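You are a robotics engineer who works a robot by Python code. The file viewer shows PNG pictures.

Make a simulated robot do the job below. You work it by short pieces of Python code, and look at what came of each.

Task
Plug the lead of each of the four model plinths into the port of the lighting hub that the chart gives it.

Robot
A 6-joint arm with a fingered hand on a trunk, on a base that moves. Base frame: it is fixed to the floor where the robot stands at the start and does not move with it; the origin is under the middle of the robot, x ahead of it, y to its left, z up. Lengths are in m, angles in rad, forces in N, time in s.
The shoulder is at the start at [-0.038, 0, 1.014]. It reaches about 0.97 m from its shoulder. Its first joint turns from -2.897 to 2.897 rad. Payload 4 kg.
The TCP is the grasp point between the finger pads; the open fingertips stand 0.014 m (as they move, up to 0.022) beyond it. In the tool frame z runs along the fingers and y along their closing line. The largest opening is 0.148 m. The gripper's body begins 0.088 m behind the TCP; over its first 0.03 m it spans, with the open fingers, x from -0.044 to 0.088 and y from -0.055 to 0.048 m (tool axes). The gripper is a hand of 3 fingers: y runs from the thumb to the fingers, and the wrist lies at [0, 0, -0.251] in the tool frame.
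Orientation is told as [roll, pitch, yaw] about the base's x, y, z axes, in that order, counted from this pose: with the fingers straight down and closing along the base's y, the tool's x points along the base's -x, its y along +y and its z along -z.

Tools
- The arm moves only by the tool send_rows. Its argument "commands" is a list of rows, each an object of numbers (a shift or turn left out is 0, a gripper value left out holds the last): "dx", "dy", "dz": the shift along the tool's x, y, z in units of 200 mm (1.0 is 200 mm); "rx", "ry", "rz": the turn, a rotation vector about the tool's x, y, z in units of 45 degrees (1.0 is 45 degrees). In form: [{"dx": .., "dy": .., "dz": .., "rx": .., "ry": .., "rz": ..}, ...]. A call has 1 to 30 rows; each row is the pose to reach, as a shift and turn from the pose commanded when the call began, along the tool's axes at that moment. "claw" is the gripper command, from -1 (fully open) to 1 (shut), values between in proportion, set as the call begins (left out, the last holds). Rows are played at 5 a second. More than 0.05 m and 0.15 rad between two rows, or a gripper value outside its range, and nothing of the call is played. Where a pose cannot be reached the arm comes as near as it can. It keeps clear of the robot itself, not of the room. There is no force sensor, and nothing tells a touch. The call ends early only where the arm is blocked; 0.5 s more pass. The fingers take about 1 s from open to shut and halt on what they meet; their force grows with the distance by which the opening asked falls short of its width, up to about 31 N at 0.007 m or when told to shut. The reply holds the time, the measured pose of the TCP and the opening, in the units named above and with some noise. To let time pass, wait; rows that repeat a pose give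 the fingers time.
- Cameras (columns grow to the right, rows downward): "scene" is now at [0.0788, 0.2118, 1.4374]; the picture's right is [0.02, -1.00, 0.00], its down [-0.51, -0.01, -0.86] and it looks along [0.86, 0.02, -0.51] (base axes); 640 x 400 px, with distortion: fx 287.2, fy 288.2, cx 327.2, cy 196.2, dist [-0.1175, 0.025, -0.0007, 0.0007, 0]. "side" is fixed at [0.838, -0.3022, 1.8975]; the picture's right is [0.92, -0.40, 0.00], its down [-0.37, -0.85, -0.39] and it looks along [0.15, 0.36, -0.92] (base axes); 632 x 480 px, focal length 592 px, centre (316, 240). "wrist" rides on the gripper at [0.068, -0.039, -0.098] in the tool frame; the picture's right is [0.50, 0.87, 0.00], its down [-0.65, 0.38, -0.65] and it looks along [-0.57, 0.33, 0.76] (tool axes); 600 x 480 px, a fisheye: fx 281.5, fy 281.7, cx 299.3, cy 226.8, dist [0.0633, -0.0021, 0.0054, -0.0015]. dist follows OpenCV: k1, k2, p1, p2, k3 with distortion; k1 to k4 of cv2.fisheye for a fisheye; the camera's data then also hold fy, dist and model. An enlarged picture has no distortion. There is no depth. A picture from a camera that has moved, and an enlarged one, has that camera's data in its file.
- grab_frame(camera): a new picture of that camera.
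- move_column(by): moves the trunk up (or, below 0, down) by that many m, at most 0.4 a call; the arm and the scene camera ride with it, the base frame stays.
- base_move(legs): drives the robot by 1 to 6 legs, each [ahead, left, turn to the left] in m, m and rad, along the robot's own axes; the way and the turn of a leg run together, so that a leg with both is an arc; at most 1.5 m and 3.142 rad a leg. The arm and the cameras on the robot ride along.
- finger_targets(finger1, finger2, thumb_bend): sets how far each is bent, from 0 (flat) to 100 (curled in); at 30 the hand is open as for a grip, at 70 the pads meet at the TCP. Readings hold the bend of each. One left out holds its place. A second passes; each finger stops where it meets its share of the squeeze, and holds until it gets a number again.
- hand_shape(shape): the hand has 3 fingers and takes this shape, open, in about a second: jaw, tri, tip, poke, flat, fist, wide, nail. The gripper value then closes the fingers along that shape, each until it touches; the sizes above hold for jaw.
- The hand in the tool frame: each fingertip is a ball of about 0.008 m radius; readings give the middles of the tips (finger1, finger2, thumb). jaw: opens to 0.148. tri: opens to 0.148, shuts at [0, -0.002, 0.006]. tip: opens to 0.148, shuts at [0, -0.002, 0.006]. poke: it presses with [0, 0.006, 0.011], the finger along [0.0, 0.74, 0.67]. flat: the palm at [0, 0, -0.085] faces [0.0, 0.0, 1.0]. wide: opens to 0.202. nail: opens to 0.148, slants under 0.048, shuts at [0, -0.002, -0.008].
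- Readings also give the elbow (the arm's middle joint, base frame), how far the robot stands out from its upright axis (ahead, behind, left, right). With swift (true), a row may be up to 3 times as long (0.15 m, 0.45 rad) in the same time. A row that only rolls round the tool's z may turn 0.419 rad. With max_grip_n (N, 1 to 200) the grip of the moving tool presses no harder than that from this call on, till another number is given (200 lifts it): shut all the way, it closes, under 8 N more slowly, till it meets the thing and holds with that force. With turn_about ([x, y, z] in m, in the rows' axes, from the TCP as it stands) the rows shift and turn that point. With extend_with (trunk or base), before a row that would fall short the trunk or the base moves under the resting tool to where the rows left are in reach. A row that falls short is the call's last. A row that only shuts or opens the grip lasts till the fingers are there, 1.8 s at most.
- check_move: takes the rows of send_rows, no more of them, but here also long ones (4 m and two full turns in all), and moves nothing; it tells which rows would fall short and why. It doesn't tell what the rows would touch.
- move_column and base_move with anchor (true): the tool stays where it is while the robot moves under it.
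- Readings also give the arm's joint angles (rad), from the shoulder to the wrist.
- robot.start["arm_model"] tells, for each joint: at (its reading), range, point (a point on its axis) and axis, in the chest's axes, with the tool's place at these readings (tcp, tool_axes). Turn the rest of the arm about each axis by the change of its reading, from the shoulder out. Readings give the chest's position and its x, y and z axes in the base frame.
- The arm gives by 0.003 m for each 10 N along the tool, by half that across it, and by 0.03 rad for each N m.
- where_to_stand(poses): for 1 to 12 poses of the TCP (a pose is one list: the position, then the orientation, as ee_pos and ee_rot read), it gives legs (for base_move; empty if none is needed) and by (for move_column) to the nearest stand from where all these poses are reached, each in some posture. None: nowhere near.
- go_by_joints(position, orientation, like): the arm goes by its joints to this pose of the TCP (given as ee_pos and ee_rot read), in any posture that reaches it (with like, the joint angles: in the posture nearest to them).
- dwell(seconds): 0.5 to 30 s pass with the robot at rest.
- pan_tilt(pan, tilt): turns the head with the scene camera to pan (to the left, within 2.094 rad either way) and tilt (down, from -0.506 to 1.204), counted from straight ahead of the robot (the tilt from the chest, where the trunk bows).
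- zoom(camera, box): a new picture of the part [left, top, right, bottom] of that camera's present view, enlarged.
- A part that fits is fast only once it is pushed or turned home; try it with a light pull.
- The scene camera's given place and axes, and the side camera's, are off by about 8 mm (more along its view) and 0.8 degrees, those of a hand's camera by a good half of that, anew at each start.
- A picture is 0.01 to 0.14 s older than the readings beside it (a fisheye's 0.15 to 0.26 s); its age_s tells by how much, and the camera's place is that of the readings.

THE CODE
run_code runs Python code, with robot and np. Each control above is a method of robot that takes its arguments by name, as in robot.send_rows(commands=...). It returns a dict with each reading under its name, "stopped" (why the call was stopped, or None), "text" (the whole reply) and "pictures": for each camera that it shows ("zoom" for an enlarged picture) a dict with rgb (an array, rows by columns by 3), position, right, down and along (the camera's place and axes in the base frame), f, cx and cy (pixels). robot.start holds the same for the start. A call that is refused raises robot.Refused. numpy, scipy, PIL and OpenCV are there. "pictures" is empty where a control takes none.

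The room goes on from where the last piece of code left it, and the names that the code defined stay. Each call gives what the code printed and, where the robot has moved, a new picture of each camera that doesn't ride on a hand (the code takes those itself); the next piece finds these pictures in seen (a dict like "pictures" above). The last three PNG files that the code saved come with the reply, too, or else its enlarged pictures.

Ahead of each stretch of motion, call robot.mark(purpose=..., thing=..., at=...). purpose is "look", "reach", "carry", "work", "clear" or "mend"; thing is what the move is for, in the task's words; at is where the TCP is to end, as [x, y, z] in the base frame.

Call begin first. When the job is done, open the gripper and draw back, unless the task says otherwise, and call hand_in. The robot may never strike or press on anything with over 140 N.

Request:
begin()

```text
The code runs in /workdir/runs/start0.
t: 0.0
ee_pos: [0.4309, -0.1662, 1.0548]
ee_rot: [0.001, -0.001, -0.001]
width: 0.1476
shape: jaw
bend: [30.0, 30.0, 30.0]
fingertips: [[0.0703, 0.0414, 0.0059], [-0.0711, 0.0413, 0.0059], [0.0001, -0.0819, 0.0055]]
joint angles: [0.387, 0.141, 0.0, 1.506, 0.075, 1.314, -1.972]
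elbow: [0.1146, -0.0338, 1.3591]
trunk travel left (down, up): [-0.164, 0.153]
robot x, y, heading: [0.0006, -0.0002, 0.001]
stands out: [0.515, 0.314, 0.333, 0.26]
chest position: [-0.0675, -0.0006, 1.0192]
chest axes: [[0.9815, 0.0, -0.1913], [0.0, 1.0, 0.0], [0.1913, 0.0, 0.9815]]
head pan, tilt: [0.017, 0.536]
at 0 s; pictures: scene, side
```

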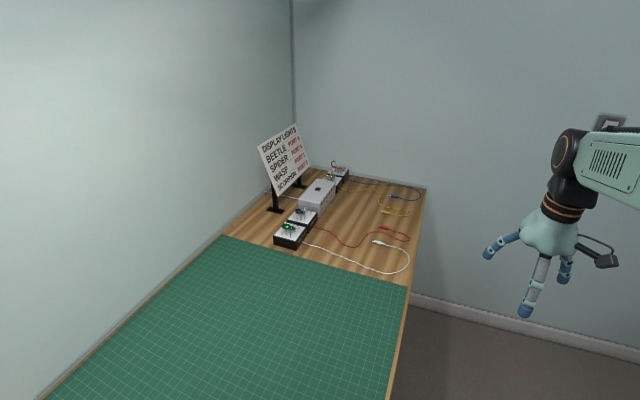

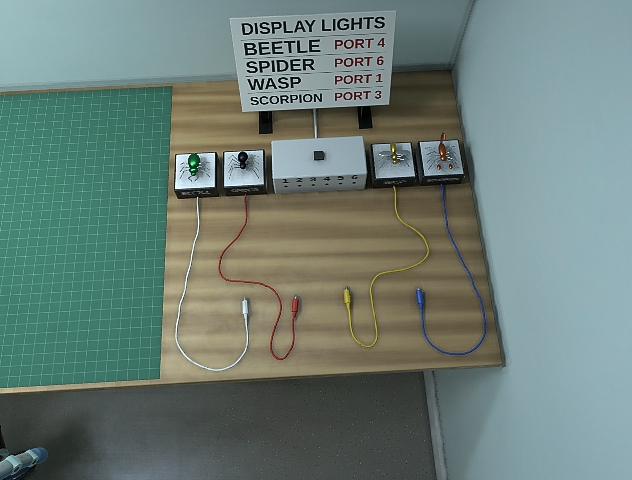

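```python
import numpy as np, cv2
from PIL import Image
print(robot.start.keys())
print(robot.start['arm_model'])
for k,p in robot.start['pictures'].items():
    print(k,{a:b for a,b in p.items() if a!='rgb'})
z1=robot.zoom(camera='side',box=[260,120,380,210])
z2=robot.zoom(camera='side',box=[220,270,320,345])
z3=robot.zoom(camera='side',box=[335,265,435,340])
print(z1['text'])
print({a:b for a,b in z1['pictures']['zoom'].items() if a!='rgb'}, z1['pictures']['zoom']['rgb'].shape)
```

```text
dict_keys(['stopped', 'text', 't', 'ee_pos', 'ee_rot', 'width', 'shape', 'bend', 'fingertips', 'joint angles', 'elbow', 'trunk travel left (down, up)', 'robot x, y, heading', 'stands out', 'chest position', 'chest axes', 'head pan, tilt', 'pictures', 'arm_model'])
{'at': [0.38799, 0.14207, 0.0, 1.50639, 0.07505, 1.31493, -1.97135], 'range': [[-2.86234, 2.86234], [-1.46608, 2.05949], [0.0, 0.0], [0.03491, 2.56563], [-2.86234, 2.86234], [-2.00713, 2.00713], [-3.00197, 3.00197]], 'point': [[0.03, 0.0, -0.1675], [0.03, 0.0, 0.0], [0.0447, -0.006, 0.1112], [0.1139, -0.0343, 0.3653], [0.2187, -0.0771, 0.3946], [0.4356, -0.1658, 0.3764], [0.449, -0.1658, 0.3077]], 'axis': [[0.0, 0.0, -1.0], [0.3784, 0.9256, 0.0], [0.0, 0.0, 0.0], [0.3784, 0.9256, 0.0], [0.9229, -0.3773, -0.0774], [0.3827, 0.9208, 0.0748], [0.1918, 0.0, -0.9814]], 'slides': [False, False, False, False, False, False, False], 'tcp': [0.4836, -0.1658, 0.1304], 'tool_axes': [[-0.9814, 0.0, -0.1918], [0.0, 1.0, 0.0], [0.1918, 0.0, -0.9814]]}
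scene {'position': array([0.0788, 0.2118, 1.4374]), 'right': array([ 0.0183, -0.9998,  0.    ]), 'down': array([-0.5102, -0.0093, -0.86  ]), 'along': array([ 0.8598,  0.0157, -0.5103]), 'f': 287.2, 'cx': 327.2, 'cy': 196.2, 'fy': 288.2, 'dist': array([-0.1175,  0.025 , -0.0007,  0.0007,  0.    ]), 'model': 'radial', 'age_s': 0.032}
wrist {'position': array([ 0.3645, -0.2048,  1.1524]), 'right': array([-0.4998,  0.8661,  0.0013]), 'down': array([0.6548, 0.3768, 0.6552]), 'along': array([ 0.5669,  0.3283, -0.7556]), 'f': 281.5, 'cx': 299.3, 'cy': 226.8, 'fy': 281.7, 'dist': array([ 0.0633, -0.0021,  0.0054, -0.0015]), 'model': 'fisheye', 'age_s': 0.244}
side {'position': array([ 0.838 , -0.3022,  1.8975]), 'right': array([ 0.9179, -0.3967,  0.    ]), 'down': array([-0.3657, -0.8461, -0.3878]), 'along': array([ 0.1538,  0.3559, -0.9218]), 'f': 592.2, 'cx': 316.0, 'cy': 240.0, 'age_s': 0.112}
5.27 times; it has an f, cx and cy of its own
{'position': array([ 0.838 , -0.3022,  1.8975]), 'right': array([ 0.9179, -0.3967,  0.    ]), 'down': array([-0.3657, -0.8461, -0.3878]), 'along': array([ 0.1538,  0.3559, -0.9218]), 'f': 3118.9, 'cx': 294.9, 'cy': 635.0, 'age_s': 0.112} (480, 632, 3)
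at 0 s; pictures: 002_zoom.png, 003_zoom.png, 004_zoom.png
```

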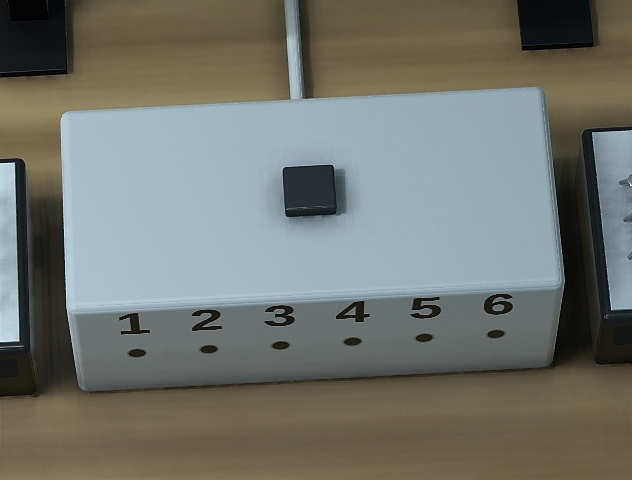

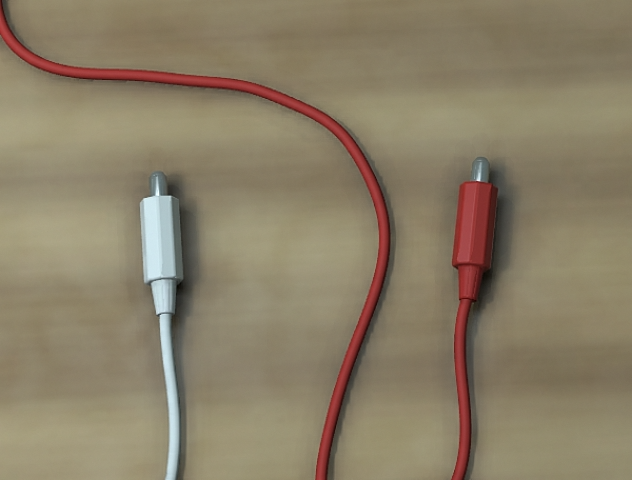

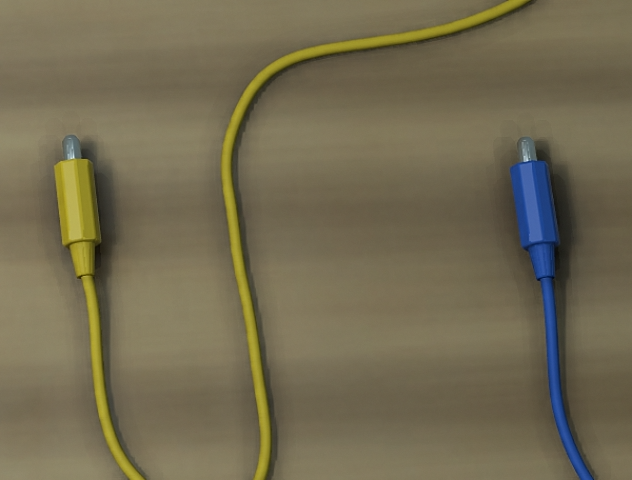

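```python
z4=robot.zoom(camera='side',box=[165,135,275,215])
z5=robot.zoom(camera='side',box=[365,120,475,200])
z6=robot.zoom(camera='scene',box=[260,140,430,285])
```

```text
at 0 s; pictures: 005_zoom.png, 006_zoom.png, 007_zoom.png
```

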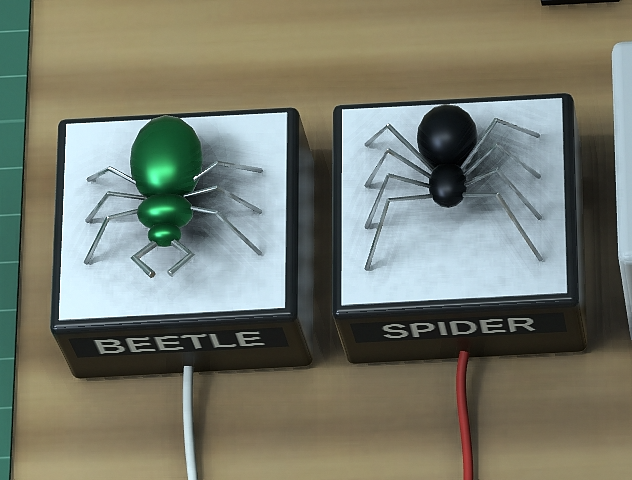

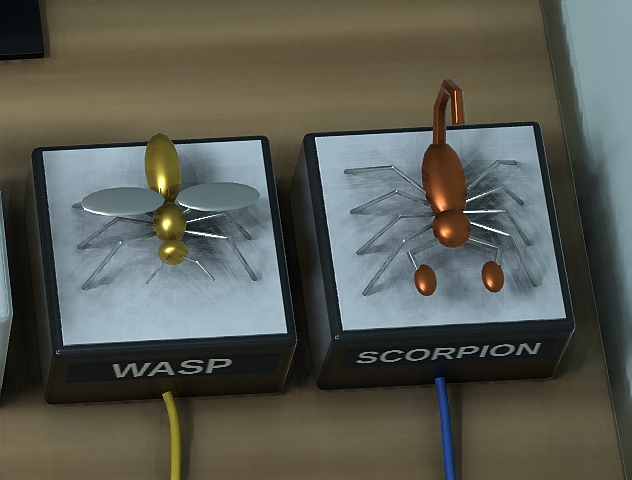

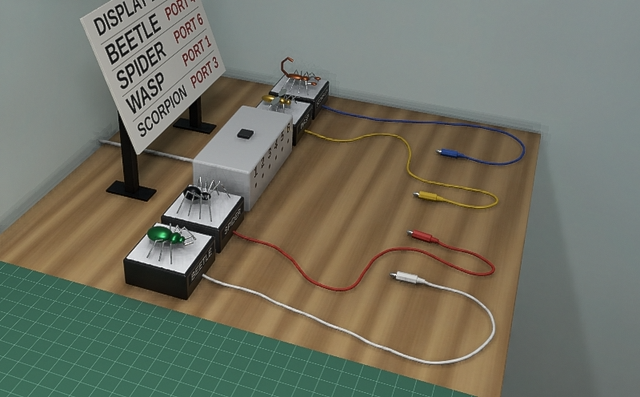

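```python
def cam(z):
    P=z['pictures']
    return P['zoom'] if 'zoom' in P else list(P.values())[0]
def ray(c,u,v):
    m=c.get('model')
    fx=c['f']; fy=c.get('fy',fx)
    if m is None or c.get('dist') is None:
        x=(u-c['cx'])/fx; y=(v-c['cy'])/fy
    else:
        K=np.array([[fx,0,c['cx']],[0,fy,c['cy']],[0,0,1.]])
        pt=np.array([[[u,v]]],float)
        if m=='fisheye': x,y=cv2.fisheye.undistortPoints(pt,K,np.array(c['dist'],float))[0,0]
        else: x,y=cv2.undistortPoints(pt,K,np.array(c['dist'],float))[0,0]
    d=x*np.array(c['right'])+y*np.array(c['down'])+np.array(c['along'])
    return np.array(c['position'],float), d/np.linalg.norm(d)
def proj(c,p):
    q=np.array(p,float)-np.array(c['position'])
    q=np.array([q@c['right'],q@c['down'],q@c['along']])
    m=c.get('model'); fx=c['f']; fy=c.get('fy',fx)
    K=np.array([[fx,0,c['cx']],[0,fy,c['cy']],[0,0,1.]])
    if m is None or c.get('dist') is None:
        return np.array([fx*q[0]/q[2]+c['cx'],fy*q[1]/q[2]+c['cy']])
    if m=='fisheye':
        return cv2.fisheye.projectPoints(q.reshape(1,1,3),np.zeros(3),np.zeros(3),K,np.array(c['dist'],float))[0][0,0]
    return cv2.projectPoints(q.reshape(1,1,3),np.zeros(3),np.zeros(3),K,np.array(c['dist'],float))[0][0,0]
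def tri(*rs):
    A=np.zeros((3,3));b=np.zeros(3)
    for o,d in rs:
        M=np.eye(3)-np.outer(d,d);A+=M;b+=M@o
    p=np.linalg.solve(A,b)
    return p,[float(np.linalg.norm(np.cross(p-o,d))) for o,d in rs]
def onz(r,z):
    o,d=r; return o+d*(z-o[2])/d[2]
np.set_printoptions(precision=4,suppress=True)
s1=robot.zoom(camera='scene',box=[290,168,360,222])
s2=robot.zoom(camera='scene',box=[355,185,430,255])
print(s1['text'],s2['text'])
```

```text
7.35 times; it has an f, cx and cy of its own 5.58 times; it has an f, cx and cy of its own
at 0 s; pictures: 008_zoom.png, 009_zoom.png
```

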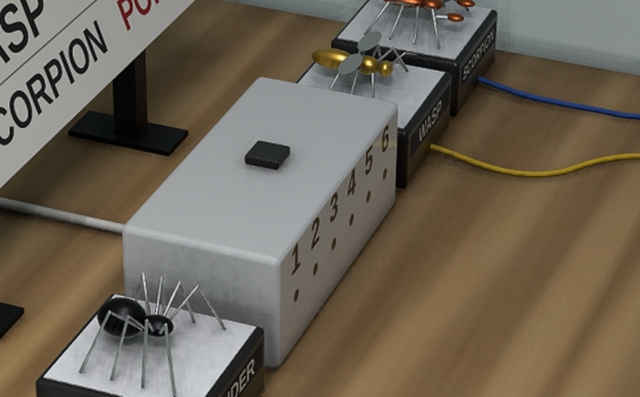

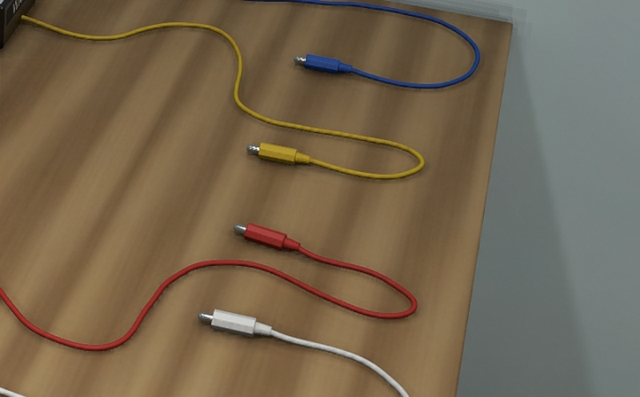

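```python
ps=[(136.5,353),(208.5,349),(280.5,345),(352.5,341.5),(424.5,337.5),(495.5,333.7)]
pc=[(296.3,295.5),(315.3,269.5),(333.7,244),(351.5,220),(368.5,197),(385,174.5)]
ports=[]
for a,b in zip(ps,pc):
    p,e=tri(ray(cam(z1),*a),ray(cam(s1),*b)); ports.append(p); print(p,e)
ports=np.array(ports); print(np.diff(ports,axis=0))
PL={'white':(z2,(157.5,171),(166,314),(199,317),(271,332)),
'red':(z2,(481,156),(467,300),(234,229),(300,248)),
'yellow':(z3,(71,135),(86,276),(247,149),(310,160)),
'blue':(z3,(526,137),(545,278),(295,60),(352,69))}
for k,(z,t,b,t2,b2) in PL.items():
    p,e=tri(ray(cam(z),*t),ray(cam(s2),*t2)); q,e2=tri(ray(cam(z),*b),ray(cam(s2),*b2))
    print(k,p,q,e,e2,np.linalg.norm(p-q),np.degrees(np.arctan2(*(p-q)[[1,0]])))
# hub corners
for n,a,b in [('top front left',(69,310),(278,261)),('top front right',(563,285),(397,102)),('top back left',(62,113),(124,226)),('top back right',(543,88),(259,78)),('bottom front left',(82,391),(277,367))]:
    print(n,tri(ray(cam(z1),*a),ray(cam(s1),*b)))
S0=robot.start['pictures']
print('table corner',tri(ray(S0['side'],505,365),ray(S0['scene'],426,189)))
print('mat corner',tri(ray(S0['side'],160,378),ray(S0['scene'],407,287)))
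print('mat corner2',tri(ray(S0['side'],172,86),ray(S0['scene'],221,236)))
```

```text
[1.0082 0.2468 0.8293] [0.003525982337649904, 0.0035259823376498347]
[1.0345 0.2375 0.8289] [0.0035066419815309212, 0.003506641981530938]
[1.0608 0.2281 0.8289] [0.0035332949192087067, 0.0035332949192085285]
[1.0871 0.2187 0.8284] [0.0035517980987935013, 0.003551798098793699]
[1.1136 0.2094 0.8279] [0.0034903958215968915, 0.0034903958215969544]
[1.1396 0.1999 0.8279] [0.0034773704103481066, 0.0034773704103480143]
[[ 0.0263 -0.0093 -0.0004]
 [ 0.0263 -0.0094 -0.0001]
 [ 0.0263 -0.0094 -0.0004]
 [ 0.0265 -0.0093 -0.0005]
 [ 0.026  -0.0094 -0.    ]]
white [0.849  0.0701 0.7987] [0.8357 0.0275 0.7984] [0.002656696133411507, 0.002656696133411429] [0.0031453807178870117, 0.00314538071788715] 0.04467311084748751 72.66556313845463
red [0.9421 0.0359 0.7971] [ 0.9208 -0.0045  0.7979] [0.002821634284957089, 0.002821634284957238] [0.003083330752150544, 0.0030833307521505636] 0.045645630031584235 62.17625053514536
yellow [1.0388 0.0133 0.7965] [ 1.0243 -0.0295  0.7972] [0.003197146275198014, 0.0031971462751981122] [0.0035169410689775164, 0.0035169410689774223] 0.04515965244403461 71.33349812938916
blue [ 1.1682 -0.0428  0.7948] [ 1.1528 -0.0849  0.7959] [0.003188659447710209, 0.0031886594477101454] [0.0038585585779150867, 0.003858558577915044] 0.04489185019670088 70.02418556629617
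top front left (array([0.986 , 0.2553, 0.8648]), [0.0031724035220463158, 0.003172403522046229])
top front right (array([1.1621, 0.1929, 0.8631]), [0.0040389283959934965, 0.004038928395993617])
top back left (array([1.0154, 0.3362, 0.8665]), [0.0036653855491435403, 0.003665385549143703])
top back right (array([1.1921, 0.2748, 0.8627]), [0.0036534938107066614, 0.003653493810706586])
bottom front left (array([0.9871, 0.2561, 0.798 ]), [0.003967703779099272, 0.003967703779099292])
table corner (array([ 1.2525, -0.2396,  0.7818]), [0.007053580047948127, 0.007053580047948093])
mat corner (array([ 0.6504, -0.0123,  0.7932]), [0.0030097223774033627, 0.003009722377403429])
mat corner2 (array([0.8731, 0.6074, 0.7925]), [0.003570843395437855, 0.0035708433954379495])
at 0 s; pictures: none, as the robot has not moved
```

```python
h1=robot.zoom(camera='scene',box=[450,170,640,340])
w=robot.grab_frame(camera='wrist')
Image.fromarray(cam(w)['rgb']).save('w.png')
Image.fromarray(cam(h1)['rgb']).save('h1.png')
h2=robot.zoom(camera='side',box=[0,400,105,480])
Image.fromarray(cam(h2)['rgb']).save('h2.png')
```

```text
at 0 s; pictures: w.png, h1.png, h2.png
```

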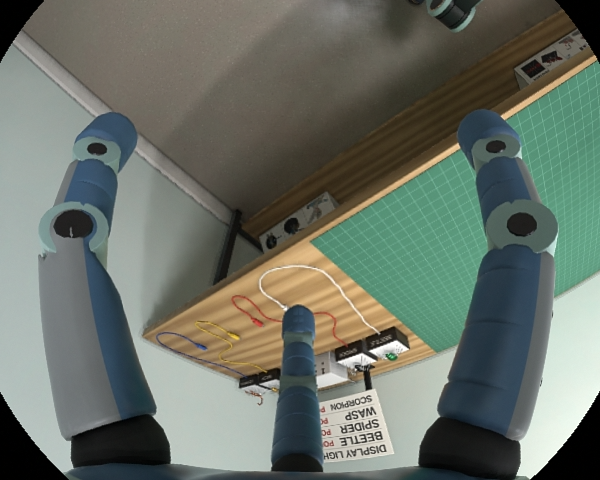

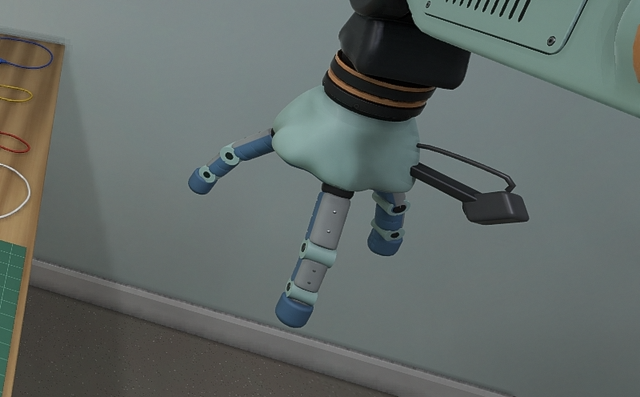

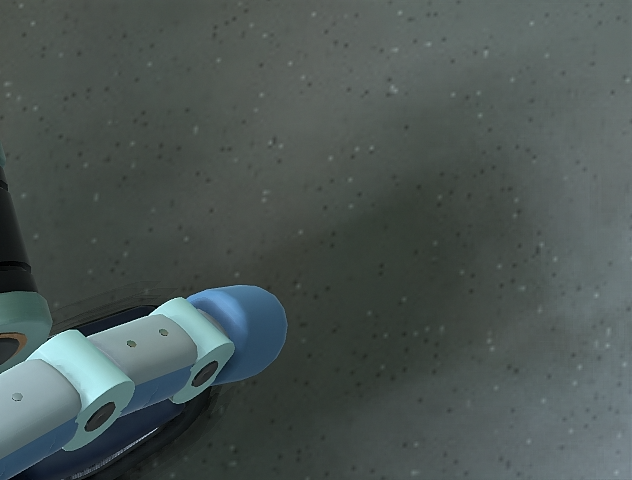

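```python
from scipy.spatial.transform import Rotation as Rot
from scipy.optimize import least_squares
U=ports[5]-ports[0];U[2]=0;U/=np.linalg.norm(U);W=np.array([0,0,1.]);N=np.cross(W,U)
O=ports.mean(0);O[2]=0
def T2B(u,n,z): return O+u*U+n*N+z*W
def B2T(p): q=np.array(p)-O; return np.array([q@U,q@N,q[2]])
print(U,N,O,np.degrees(np.arctan2(U[1],U[0])))
print('robot in table frame',B2T([0,0,0]))
cw=cam(w)
for px in [(143,335),(310,240),(450,150),(600,58)]:
    print(px,B2T(onz(ray(cw,*px),0.79)))
for px in [(380,399),(40,398),(222,234)]:
    print('scene',px,B2T(onz(ray(S0['scene'],*px),0.79)))
for px in [(505,365),(0,395),(455,68)]:
    print('side',px,B2T(onz(ray(S0['side'],*px),0.79)))
for px in [(425,372),(437,479)]:
    print('floor/wall',px,B2T(onz(ray(S0['side'],*px),0.0)))
print('wheel?',onz(ray(cw,450,15),0.05))
a=robot.zoom(camera='wrist',box=[360,0,600,190])
b=robot.zoom(camera='side',box=[0,340,200,480])
```

```text
[ 0.942  -0.3356  0.    ] [ 0.3356  0.942  -0.    ] [1.0739 0.2234 0.    ] -19.606137538265553
robot in table frame [-0.9367 -0.5708  0.    ]
(143, 335) [ 0.3429 -0.3782  0.79  ]
(310, 240) [-0.3157 -0.3659  0.79  ]
(450, 150) [-0.5918 -0.3712  0.79  ]
(600, 58) [-0.9016 -0.3627  0.79  ]
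scene (380, 399) [-0.6451 -0.3532  0.79  ]
scene (40, 398) [-0.9302  0.3205  0.79  ]
scene (222, 234) [-0.3029  0.3059  0.79  ]
side (505, 365) [ 0.3195 -0.3847  0.79  ]
side (0, 395) [-0.6117 -0.3782  0.79  ]
side (455, 68) [0.3336 0.2997 0.79  ]
floor/wall (425, 372) [ 0.3222 -0.2548  0.    ]
floor/wall (437, 479) [ 0.3146 -0.5703  0.    ]
wheel? [0.0276 0.2398 0.05  ]
at 0 s; pictures: 013_zoom.png, 014_zoom.png
```

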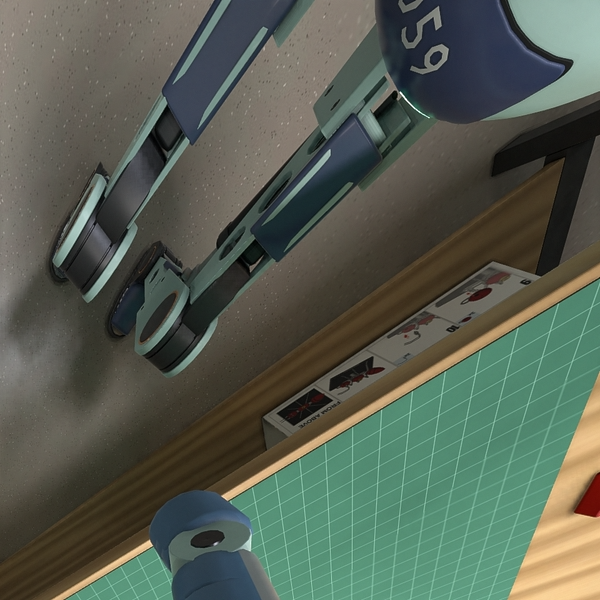

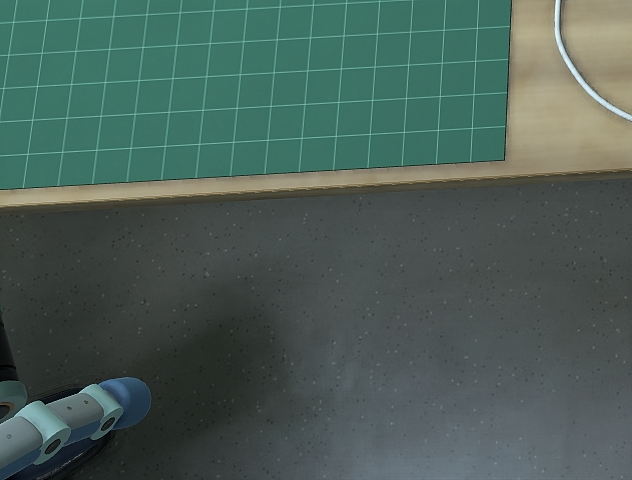

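```python
a=robot.zoom(camera='wrist',box=[200,0,500,200])
b=robot.zoom(camera='wrist',box=[420,0,600,120])
print({k:v for k,v in cam(a).items() if k!='rgb'})
c=robot.zoom(camera='side',box=[228,5,405,140])
```

```text
{'position': array([ 0.3645, -0.2048,  1.1524]), 'right': array([-0.4998,  0.8661,  0.0013]), 'down': array([0.6548, 0.3768, 0.6552]), 'along': array([ 0.5669,  0.3283, -0.7556]), 'f': 399.8, 'cx': 179.1, 'cy': 556.5, 'age_s': 0.244}
at 0 s; pictures: 015_zoom.png, 016_zoom.png, 017_zoom.png
```

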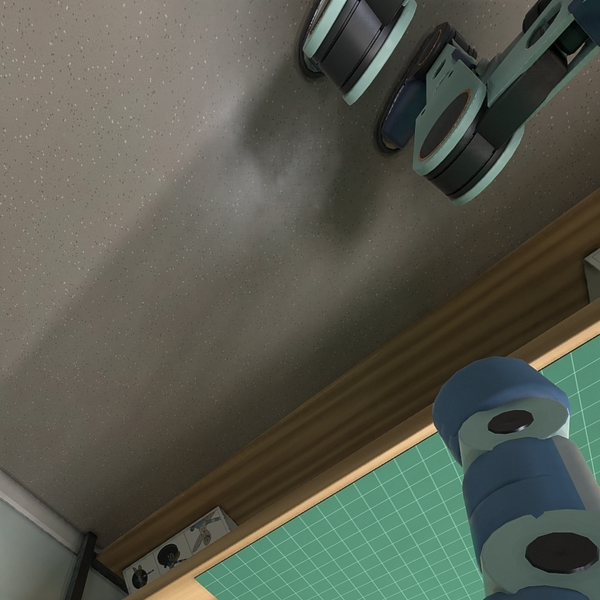

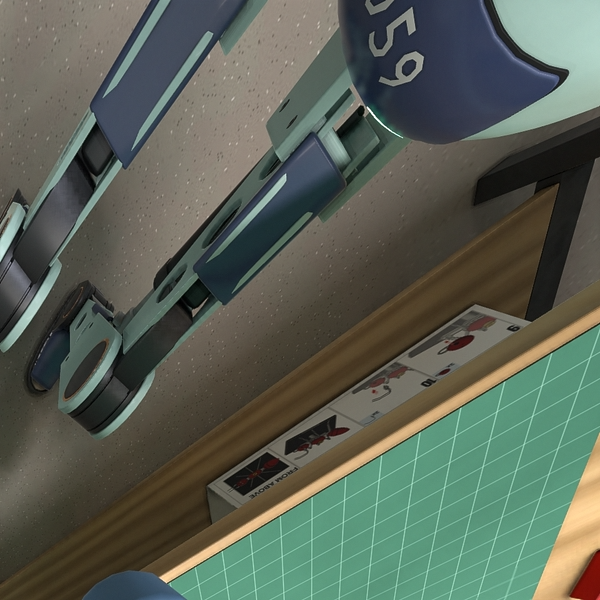

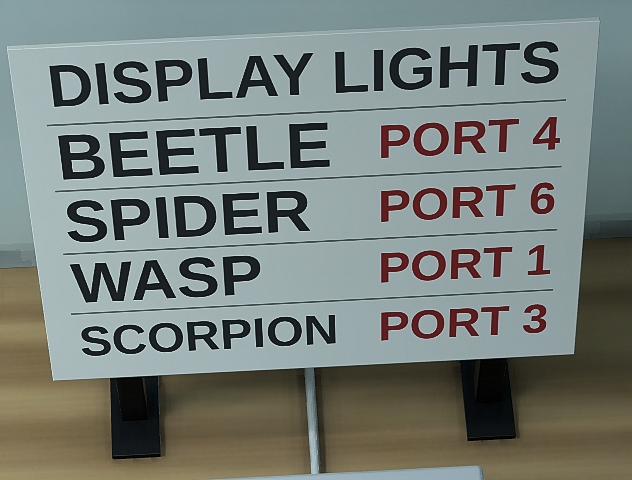

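```python
AM=robot.start['arm_model']
def Rz(a): return Rot.from_rotvec([0,0,a]).as_matrix()
R0=np.diag([-1.,1,-1])
def rpy2R(r): return Rot.from_euler('xyz',r).as_matrix()@R0
def R2rpy(R): return Rot.from_matrix(R@R0.T).as_euler('xyz')
TA=np.array(AM['tool_axes']).T
print(TA, np.array(robot.start['chest axes']).T@TA)
def fk(q):
    R=np.eye(3);t=np.zeros(3);pts=[]
    for i in range(7):
        ax=np.array(AM['axis'][i]);p=np.array(AM['point'][i])
        pts.append(R@p+t)
        if i==2: continue
        Ri=Rot.from_rotvec(ax/np.linalg.norm(ax)*(q[i]-AM['at'][i])).as_matrix()
        t=R@(p-Ri@p)+t;R=R@Ri
    return R@np.array(AM['tcp'])+t,R@TA,pts
CH_P=np.array(robot.start['chest position']);CH_R=np.array(robot.start['chest axes']).T
idx=[0,1,3,4,5,6]
lo=np.array([AM['range'][i][0] for i in idx]);hi=np.array([AM['range'][i][1] for i in idx])
def ik(p,R,cp,cR,q0,bounds=False):
    pl=cR.T@(p-cp);Rl=cR.T@R
    def f(x):
        q=np.zeros(7);q[idx]=x
        a,b,_=fk(q)
        return np.r_[a-pl,0.2*Rot.from_matrix(b.T@Rl).as_rotvec()]
    s=least_squares(f,np.array(q0)[idx])
    q=np.zeros(7);q[idx]=s.x
    return q,np.linalg.norm(s.fun)
PHI={'thumb':-np.pi/2,'f1':np.pi/6,'f2':5*np.pi/6}
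def graspR(a,theta,spare,roll=0.):
    a=np.array(a,float);a/=np.linalg.norm(a)
    w_=W-a*(W@a);w_/=np.linalg.norm(w_)
    w_=Rot.from_rotvec(a*roll).as_matrix()@w_
    es=a*np.cos(theta)+w_*np.sin(theta); z=a*np.sin(theta)-w_*np.cos(theta)
    ph=PHI[spare]; e=np.array([np.cos(ph),np.sin(ph),0]); zt=np.array([0,0,1.])
    return np.c_[es,np.cross(z,es),z]@np.c_[e,np.cross(zt,e),zt].T
TH=np.radians(48)
tg=[('white',-0.16,-0.245,0.8,0),('red',-0.065,-0.245,0.8,0),('yel',0.038,-0.235,0.8,0),('blue',0.178,-0.245,0.8,0),('p1',-0.07,-0.015,0.828,0),('p6',0.07,-0.015,0.828,0),('p3',-0.014,-0.015,0.828,-0.5),('p4',0.014,-0.015,0.828,0.5)]
for (su,sn,hd) in [(-0.35,-0.70,55),(-0.25,-0.72,65),(-0.45,-0.66,45)]:
    h=np.radians(hd-19.6);b=T2B(su,sn,0)
    cp=b+Rz(h)@CH_P;cR=Rz(h)@CH_R
    for spare in ['thumb','f1']:
        print('stand',su,sn,hd,spare)
        q=np.array([0,0.2,0,1.5,-1.2,0.6,-2.0 if spare=='thumb' else 0.])
        for n_,u,n,z,roll in tg:
            q,e=ik(T2B(u,n,z),graspR(N,TH,spare,roll),cp,cR,q)
            print('  ',n_,np.round(q[idx],2),round(e,4))
```

```text
[[-0.9814  0.      0.1918]
 [ 0.      1.      0.    ]
 [-0.1918  0.     -0.9814]] [[-0.9999  0.      0.0005]
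 [ 0.      1.      0.    ]
 [-0.0005  0.     -0.9999]]
stand -0.35 -0.7 55 thumb
   white [ 0.    0.43  2.28 -0.78 -0.66 -2.92] 0.0
   red [ 0.18  0.51  2.08 -1.14 -0.65 -2.66] 0.0
   yel [ 0.31  0.64  1.77 -1.49 -0.68 -2.35] 0.0
   blue [ 0.46  0.87  1.26 -1.87 -0.83 -1.97] 0.0
   p1 [-0.1   0.76  1.35 -1.76 -0.37 -1.74] 0.0
   p6 [ 0.08  1.01  0.83 -2.18 -0.64 -1.35] 0.0
   p3 [-0.13  0.77  1.4  -3.42  0.17 -0.43] 0.0
   p4 [ 0.11  1.12  0.65 -5.2   1.    2.11] 0.0
stand -0.35 -0.7 55 f1
   white [ 0.    0.43  2.28 -0.78 -0.66  1.27] 0.0
   red [ 0.18  0.51  2.08 -1.14 -0.65  1.52] 0.0
   yel [ 0.31  0.64  1.77 -1.49 -0.68  1.84] 0.0
   blue [ 0.46  0.87  1.26 -1.87 -0.83  2.22] 0.0
   p1 [-0.1   0.76  1.35 -1.76 -0.37  2.45] 0.0
   p6 [ 0.08  1.01  0.83 -2.18 -0.64  2.84] 0.0
   p3 [-0.13  0.77  1.4  -3.42  0.17  3.76] 0.0
   p4 [ 0.11  1.12  0.65 -5.2   1.    6.3 ] 0.0
stand -0.25 -0.72 65 thumb
   white [-0.12  0.41  2.37 -0.36 -0.66 -3.09] 0.0
   red [ 0.12  0.45  2.24 -0.75 -0.64 -2.88] 0.0
   yel [ 0.3   0.54  2.   -1.14 -0.63 -2.59] 0.0
   blue [ 0.5   0.71  1.63 -1.58 -0.72 -2.22] 0.0
   p1 [-0.1   0.71  1.46 -1.46 -0.24 -1.94] 0.0
   p6 [ 0.11  0.86  1.14 -1.97 -0.45 -1.5 ] 0.0
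   p3 [-0.14  0.73  1.49 -2.7   0.24 -1.02] 0.0
   p4 [ 0.14  0.93  1.05 -1.87 -0.81 -1.22] 0.0
stand -0.25 -0.72 65 f1
   white [-0.12  0.41  2.37 -0.36 -0.66  1.1 ] 0.0
   red [ 0.12  0.45  2.24 -0.75 -0.64  1.31] 0.0
   yel [ 0.3   0.54  2.   -1.14 -0.63  1.6 ] 0.0
   blue [ 0.5   0.71  1.62 -1.58 -0.72  1.97] 0.0
   p1 [-0.1   0.71  1.46 -1.46 -0.24  2.25] 0.0
   p6 [ 0.11  0.86  1.14 -1.97 -0.45  2.68] 0.0
   p3 [-0.14  0.73  1.49 -2.7   0.24  3.17] 0.0
   p4 [ 0.14  0.93  1.05 -1.87 -0.81  2.97] 0.0
stand -0.45 -0.66 45 thumb
   white [ 0.1   0.48  2.15 -1.19 -0.69 -2.73] 0.0
   red [ 0.23  0.59  1.88 -1.5  -0.72 -2.45] 0.0
   yel [ 0.31  0.75  1.49 -1.78 -0.79 -2.14] 0.0
   blue [ 0.41  1.13  0.68 -2.12 -1.05 -1.68] 0.0
   p1 [-0.09  0.82  1.22 -1.94 -0.52 -1.67] 0.0
   p6 [ 0.06  1.3   0.21 -2.38 -0.93 -1.14] 0.0051
   p3 [-0.12  1.86 -0.88 -2.92 -1.06 -0.92] 0.0
   p4 [ 0.08  1.33  0.21 -2.16 -1.17 -0.9 ] 0.0171
stand -0.45 -0.66 45 f1
   white [ 0.11  0.48  2.15  1.95  0.69 -1.68] 0.0
   red [ 0.23  0.59  1.88  1.64  0.72 -1.41] 0.0
   yel [ 0.31  0.75  1.49  1.36  0.79 -1.09] 0.0
   blue [ 0.41  1.13  0.68  1.03  1.05 -0.63] 0.0
   p1 [-0.09  0.82  1.22  1.2   0.52 -0.62] 0.0
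   p6 [ 0.06  1.3   0.21  0.76  0.93 -0.09] 0.0051
   p3 [-0.12  0.82  1.3   2.01  0.22 -1.77] 0.0
   p4 [0.08 1.33 0.21 0.98 1.17 0.15] 0.0171
at 0 s; pictures: none, as the robot has not moved
```

```python
su,sn,hd=-0.37,-0.68,55
h=np.radians(hd-19.6);b=T2B(su,sn,0)
cp=b+Rz(h)@CH_P;cR=Rz(h)@CH_R
q=np.array([0,0.2,0,1.5,1.8,0.6,0.5])
for n_,u,n,z,roll in tg:
    if n_=='p3': roll=0
    q,e=ik(T2B(u,n,z),graspR(N,TH,'thumb',roll),cp,cR,q)
    print('  ',n_,np.round(q[idx],2),round(e,4))
d=Rz(-h/2)@b*(h/2)/np.sin(h/2)
print(b,d,h)
tcp_end=b+Rz(h)@np.array(robot.start['ee_pos'])
robot.mark(purpose='reach',thing='the leads of the model plinths',at=[float(x) for x in tcp_end])
r=robot.base_move(legs=[[float(d[0]),float(d[1]),float(h)]])
print(r['text'])
```

```text
white [0.08 0.43 2.29 2.28 0.69 0.25] 0.0
   red [0.25 0.51 2.07 1.93 0.68 0.5 ] 0.0
   yel [0.37 0.65 1.75 1.6  0.72 0.81] 0.0
   blue [0.5  0.9  1.21 1.24 0.87 1.19] 0.0
   p1 [-0.05  0.75  1.38  1.41  0.41  1.34] 0.0
   p6 [0.13 1.   0.84 0.99 0.66 1.74] 0.0
   p3 [0.03 0.82 1.22 1.23 0.49 1.5 ] 0.0
   p4 [0.15 1.12 0.67 1.09 1.03 2.08] 0.0
[ 0.4972 -0.293   0.    ] [ 0.3908 -0.4373  0.    ] 0.6178465552059926
t: 4.5
ee_pos: [0.9459, -0.1867, 1.0549]
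ee_rot: [0.0, -0.001, 0.621]
width: 0.1476
shape: jaw
bend: [30.0, 30.0, 30.0]
fingertips: [[0.0703, 0.0414, 0.0059], [-0.0711, 0.0413, 0.0059], [0.0001, -0.0819, 0.0055]]
joint angles: [0.387, 0.141, 0.0, 1.506, 0.075, 1.316, -1.972]
elbow: [0.6103, -0.2648, 1.354]
trunk travel left (down, up): [-0.164, 0.153]
robot x, y, heading: [0.5002, -0.3001, 0.616]
stands out: [0.515, 0.314, 0.333, 0.26]
chest position: [0.4425, -0.3415, 1.0192]
chest axes: [[0.7992, 0.5699, -0.1911], [-0.5807, 0.8141, -0.0004], [0.1554, 0.1113, 0.9816]]
head pan, tilt: [0.019, 0.536]
at 5 s; pictures: scene, side
```

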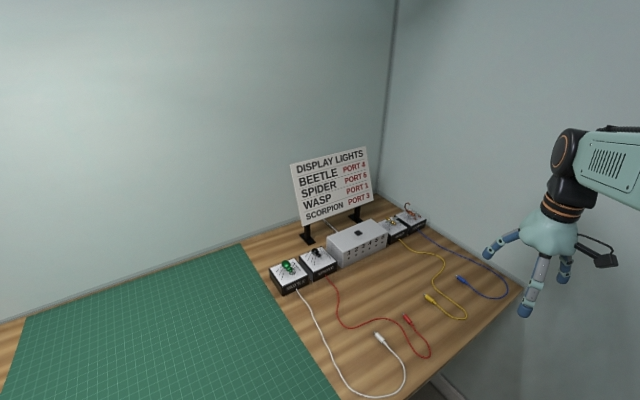

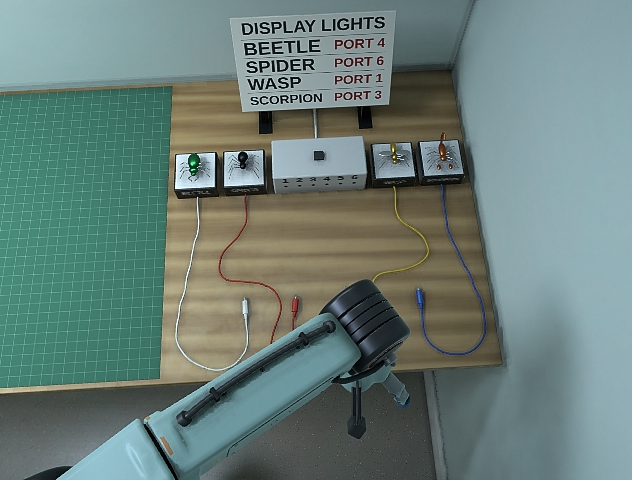

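```python
r1=r
w1=robot.grab_frame(camera='wrist')
def boxfor(c,pts,m=10,W_=None):
    P=np.array([proj(c,p) for p in pts]);a=P.min(0)-m;b=P.max(0)+m
    h_,w_=c['rgb'].shape[:2]
    return [int(max(0,a[0])),int(max(0,a[1])),int(min(w_,b[0]+1)),int(min(h_,b[1]+1))]
def save(z,name):
    Image.fromarray(cam(z)['rgb'] if 'pictures' in z else z['rgb']).save(name)
save(w1,'w1.png')
s3=robot.zoom(camera='scene',box=[320,215,400,272]);save(s3,'s3.png')
s4=robot.zoom(camera='scene',box=[365,265,485,355]);save(s4,'s4.png')
print(s3['text'],s4['text'])
```

```text
6.84 times; it has an f, cx and cy of its own 3.92 times; it has an f, cx and cy of its own
at 5 s; pictures: w1.png, s3.png, s4.png
```

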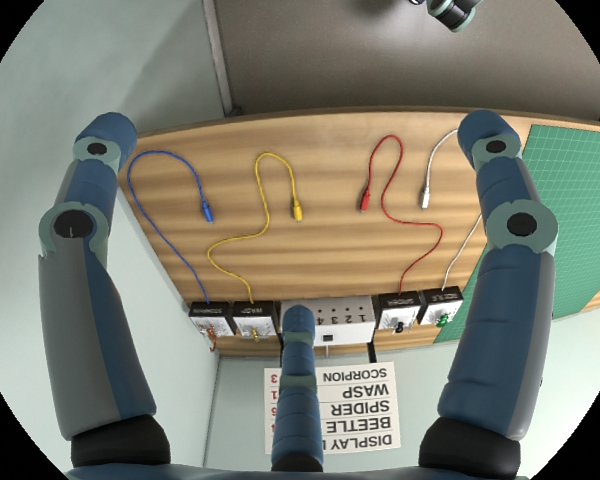

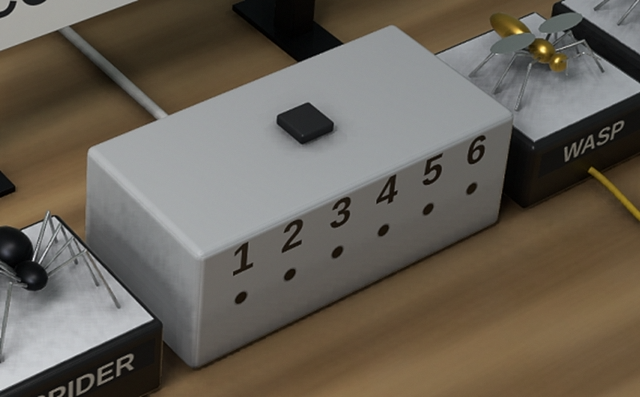

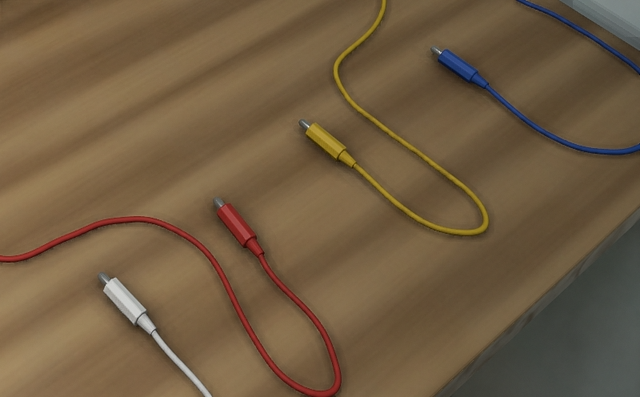

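```python
wa=robot.zoom(camera='wrist',box=[275,280,385,360]);save(wa,'wa.png')
wb=robot.zoom(camera='wrist',box=[345,160,445,235]);save(wb,'wb.png')
wc=robot.zoom(camera='wrist',box=[190,170,320,250]);save(wc,'wc.png')
print(wa['text'],wb['text'],wc['text'])
```

```text
5.01 times; it has an f, cx and cy of its own 5.27 times; it has an f, cx and cy of its own 4.40 times; it has an f, cx and cy of its own
at 5 s; pictures: wa.png, wb.png, wc.png
```

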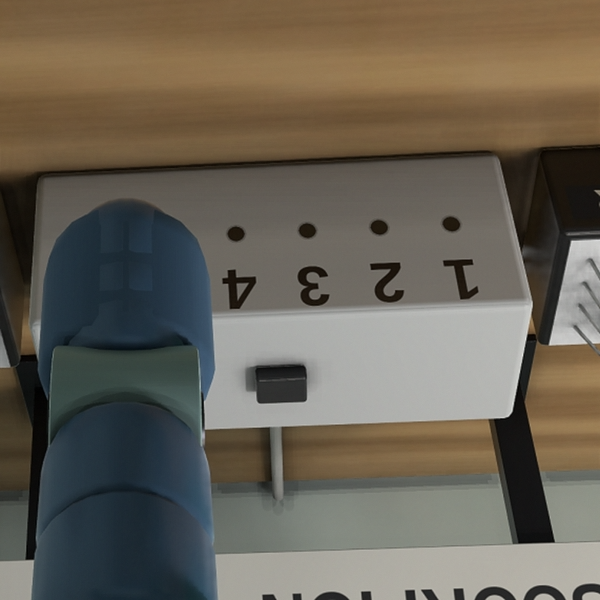

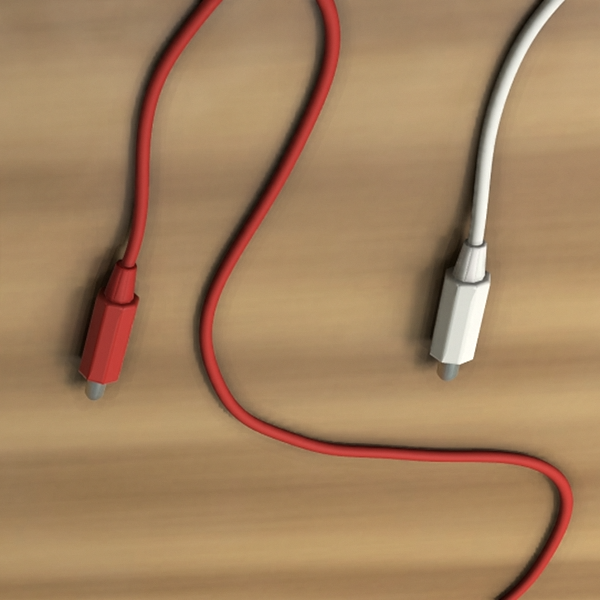

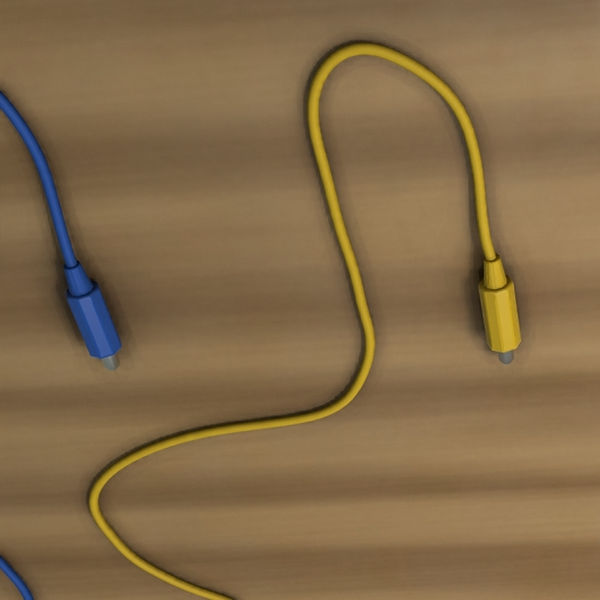

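```python
def blob(c,u,v,r=14):
    g=c['rgb'].astype(float).mean(2)
    for _ in range(3):
        x0,y0=int(round(u)),int(round(v))
        ys,xs=np.mgrid[y0-r:y0+r+1,x0-r:x0+r+1]
        P=g[ys,xs]; m=(xs-u)**2+(ys-v)**2<=r*r
        bg=np.percentile(P[m],80); fg=np.percentile(P[m],4)
        wt=np.clip((bg-P)/(bg-fg)*2-0.5,0,1)*m
        u=(wt*xs).sum()/wt.sum();v=(wt*ys).sum()/wt.sum()
    return u,v
def fix(c,m,f=None):
    # m: mount error in the camera's own axes (shift, rotvec); f: error of this one frame
    Rc=np.c_[c['right'],c['down'],c['along']]
    uu,_,vv=np.linalg.svd(Rc);Rc=uu@vv
    m=np.array(m,float)+(0 if f is None else f)
    R2=Rc@Rot.from_rotvec(m[3:]).as_matrix()
    d=dict(c);d['position']=np.array(c['position'])+Rc@m[:3];d['right'],d['down'],d['along']=R2.T
    return d
OBS=[] # (camname, frame id, cam dict, point name, u, v, sigma px)
def add(cn,fid,z,name,u,v,s=1.0): OBS.append((cn,fid,{k:x for k,x in cam(z).items() if k!='rgb'},name,u,v,s))
for i,(a,b) in enumerate(zip(ps,pc)):
    add('side','side',z1,f'p{i+1}',*blob(cam(z1),*a,r=13),0.5)
    add('scene','sc0',s1,f'p{i+1}',*blob(cam(s1),*b,r=9),0.5)
for i,a in enumerate([(240.5,297),(289.5,274.5),(336.5,252),(383.5,230),(428,209),(471.5,188)]):
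    add('scene','sc1',s3,f'p{i+1}',*blob(cam(s3),*a,r=11),0.5)
for i,a in enumerate([(451.5,224),(379,227),(307,231),(235.5,234)]):
    add('wrist','w1',wa,f'p{i+1}',*blob(cam(wa),*a,r=14),0.5)
for cn,fid,z,D in [('side','side',z2,{'white':((158,180),(166,312)),'red':((481,165),(467,298))}),
 ('side','side',z3,{'yellow':((71.5,144),(86,274)),'blue':((526.5,146),(545,276))}),
 ('scene','sc0',s2,{'white':((204,318),(270,331.5)),'red':((239.5,230.5),(298.5,247)),'yellow':((251.5,150),(308.5,160)),'blue':((299.5,61),(350.5,69))}),
 ('scene','sc1',s4,{'white':((103,277),(153,332)),'red':((219,203),(260,255)),'yellow':((304,124),(354,164)),'blue':((436,51),(486,85.5))}),
 ('wrist','w1',wb,{'red':((94,390),(127,264)),'white':((448,370),(477,244))}),
 ('wrist','w1',wc,{'blue':((111,362),(72,264)),'yellow':((506,356),(492,259))})]:
    for k,(t,b) in D.items():
        add(cn,fid,z,k+'_t',*t,1.2);add(cn,fid,z,k+'_b',*b,1.2)
COL=['white','red','yellow','blue']
G={'hub':np.array([O[0],O[1],0.828,np.arctan2(U[1],U[0]),0.028]),'pz':np.array([0.797,0.042]),
   'white':np.array([0.848,0.067,1.27]),'red':np.array([0.941,0.033,1.085]),'yellow':np.array([1.038,0.011,1.245]),'blue':np.array([1.167,-0.045,1.222]),
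   'side':np.zeros(6),'scene':np.zeros(6),'wrist':np.zeros(6)}
def point(g,name):
    if name[0]=='p' and name[1].isdigit():
        h=g['hub'];k=int(name[1])-3.5
        return np.array([h[0]+k*h[4]*np.cos(h[3]),h[1]+k*h[4]*np.sin(h[3]),h[2]])
    if name in g: return g[name]
    c_,e=name.split('_');x=g[c_]
    d=0 if e=='t' else -g['pz'][1]
    return np.array([x[0]+d*np.cos(x[2]),x[1]+d*np.sin(x[2]),g['pz'][0]])
EXTRA=[]
def BA(verbose=True):
    global G,COV
    for o in OBS:
        if o[1]!='side' and 'F'+o[1] not in G: G['F'+o[1]]=np.zeros(6)
    keys=list(G);sz=[len(G[k]) for k in keys];off=np.r_[0,np.cumsum(sz)]
    def un(x): return {k:x[off[i]:off[i+1]] for i,k in enumerate(keys)}
    def res(x):
        g=un(x);out=[];cache={}
        for cn,fid,c,name,u,v,s in OBS:
            key=(fid,c['f'],c['cx'],c['cy'])
            if key not in cache: cache[key]=fix(c,g[cn],g.get('F'+fid))
            out+=list((proj(cache[key],point(g,name))-[u,v])/s)
        for cn,sp,sr in [('side',0.005,0.008),('scene',0.005,0.008),('wrist',0.003,0.0045)]:
            out+=list(g[cn]/np.array([sp,sp,sp*1.5,sr,sr,sr]))
        for k in keys:
            if k[0]=='F': out+=list(g[k]/np.array([4e-4]*3+[1.2e-3]*3))
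        for e in EXTRA: out+=list(e(g))
        return np.array(out)
    s=least_squares(res,np.concatenate([G[k] for k in keys]),x_scale=0.001)
    G=un(s.x);C=np.linalg.pinv(s.jac.T@s.jac);SD=un(np.sqrt(np.diag(C)))
    if verbose:
        for k in keys:
            if k[0]!='F': print(k,G[k],'+-',SD[k])
        rr=s.fun[:2*len(OBS)].reshape(-1,2)
        print('rms',np.sqrt((rr**2).mean()),'worst',[(OBS[i][1],OBS[i][3],np.round(rr[i],1)) for i in np.argsort(-np.abs(rr).max(1))[:4]])
BA()
```

```text
hub [ 1.0683  0.2175  0.8376 -0.3441  0.0279] +- [0.0025 0.0023 0.0036 0.0034 0.0001]
pz [0.8092 0.0417] +- [0.0034 0.0002]
white [0.843  0.0606 1.2648] +- [0.0022 0.0023 0.0081]
red [0.9357 0.0259 1.0796] +- [0.0023 0.0024 0.0084]
yellow [1.0322 0.0037 1.2541] +- [0.0024 0.0025 0.0093]
blue [ 1.1607 -0.0521  1.2398] +- [0.0028 0.0027 0.0096]
side [-0.0001  0.0016 -0.0123  0.0011 -0.0021 -0.0038] +- [0.004  0.004  0.0045 0.0037 0.0038 0.0029]
scene [-0.0044 -0.0013 -0.0111  0.0012  0.0112 -0.0151] +- [0.0027 0.0031 0.0034 0.0024 0.003  0.0027]
wrist [ 0.0001  0.0011  0.0107 -0.0002 -0.0013 -0.0005] +- [0.0024 0.0025 0.003  0.0029 0.0028 0.0026]
rms 0.4919356944352149 worst [('sc0', 'red_t', array([-0.9, -1.8])), ('sc0', 'blue_t', array([-1.3, -1. ])), ('w1', 'red_b', array([0.4, 1.3])), ('sc0', 'white_t', array([-1., -1.]))]
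at 5 s; pictures: none, as the robot has not moved
```

```python
def pose(r): return np.array(r['ee_pos'],float),rpy2R(r['ee_rot'])
def tipsW(r):
    p,R=pose(r);return [p+R@np.array(t) for t in r['fingertips']]
def drawball(img,c,p,rad,col):
    d=p-c['position'];L=np.linalg.norm(d);d/=L
    e1=np.cross(d,[0.3,0.5,0.8]);e1/=np.linalg.norm(e1);e2=np.cross(d,e1)
    pts=[proj(c,p-d*rad*rad/L+rad*np.sqrt(1-rad*rad/L/L)*(e1*np.cos(t)+e2*np.sin(t))) for t in np.linspace(0,2*np.pi,40)]
    cv2.polylines(img,[np.round(np.array(pts)*8).astype(np.int32)],True,col,1,cv2.LINE_AA,3)
ims=[]
for bx in [[55,95,155,195],[440,95,540,195],[265,285,335,355]]:
    z=robot.zoom(camera='wrist',box=bx);c=cam(z);img=c['rgb'].copy()
    for t in tipsW(r1):
        drawball(img,c,t,0.008,(255,0,0));drawball(img,fix(c,G['wrist']),t,0.008,(0,255,0))
    ims.append(img)
Image.fromarray(np.hstack(ims)).save('o.png')
z=robot.zoom(camera='scene',box=[470,225,590,325]);c=cam(z);img=c['rgb'].copy()
for t in tipsW(r1):
    drawball(img,c,t,0.008,(255,0,0));drawball(img,fix(c,G['scene']),t,0.008,(0,255,0))
Image.fromarray(img).save('o2.png')
z=robot.zoom(camera='side',box=[335,345,440,445]);c=cam(z);img=c['rgb'].copy()
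for t in tipsW(r1):
    drawball(img,c,t,0.008,(255,0,0));drawball(img,fix(c,G['side']),t,0.008,(0,255,0))
Image.fromarray(img).save('o3.png')
```

```text
at 5 s; pictures: o.png, o2.png, o3.png
```

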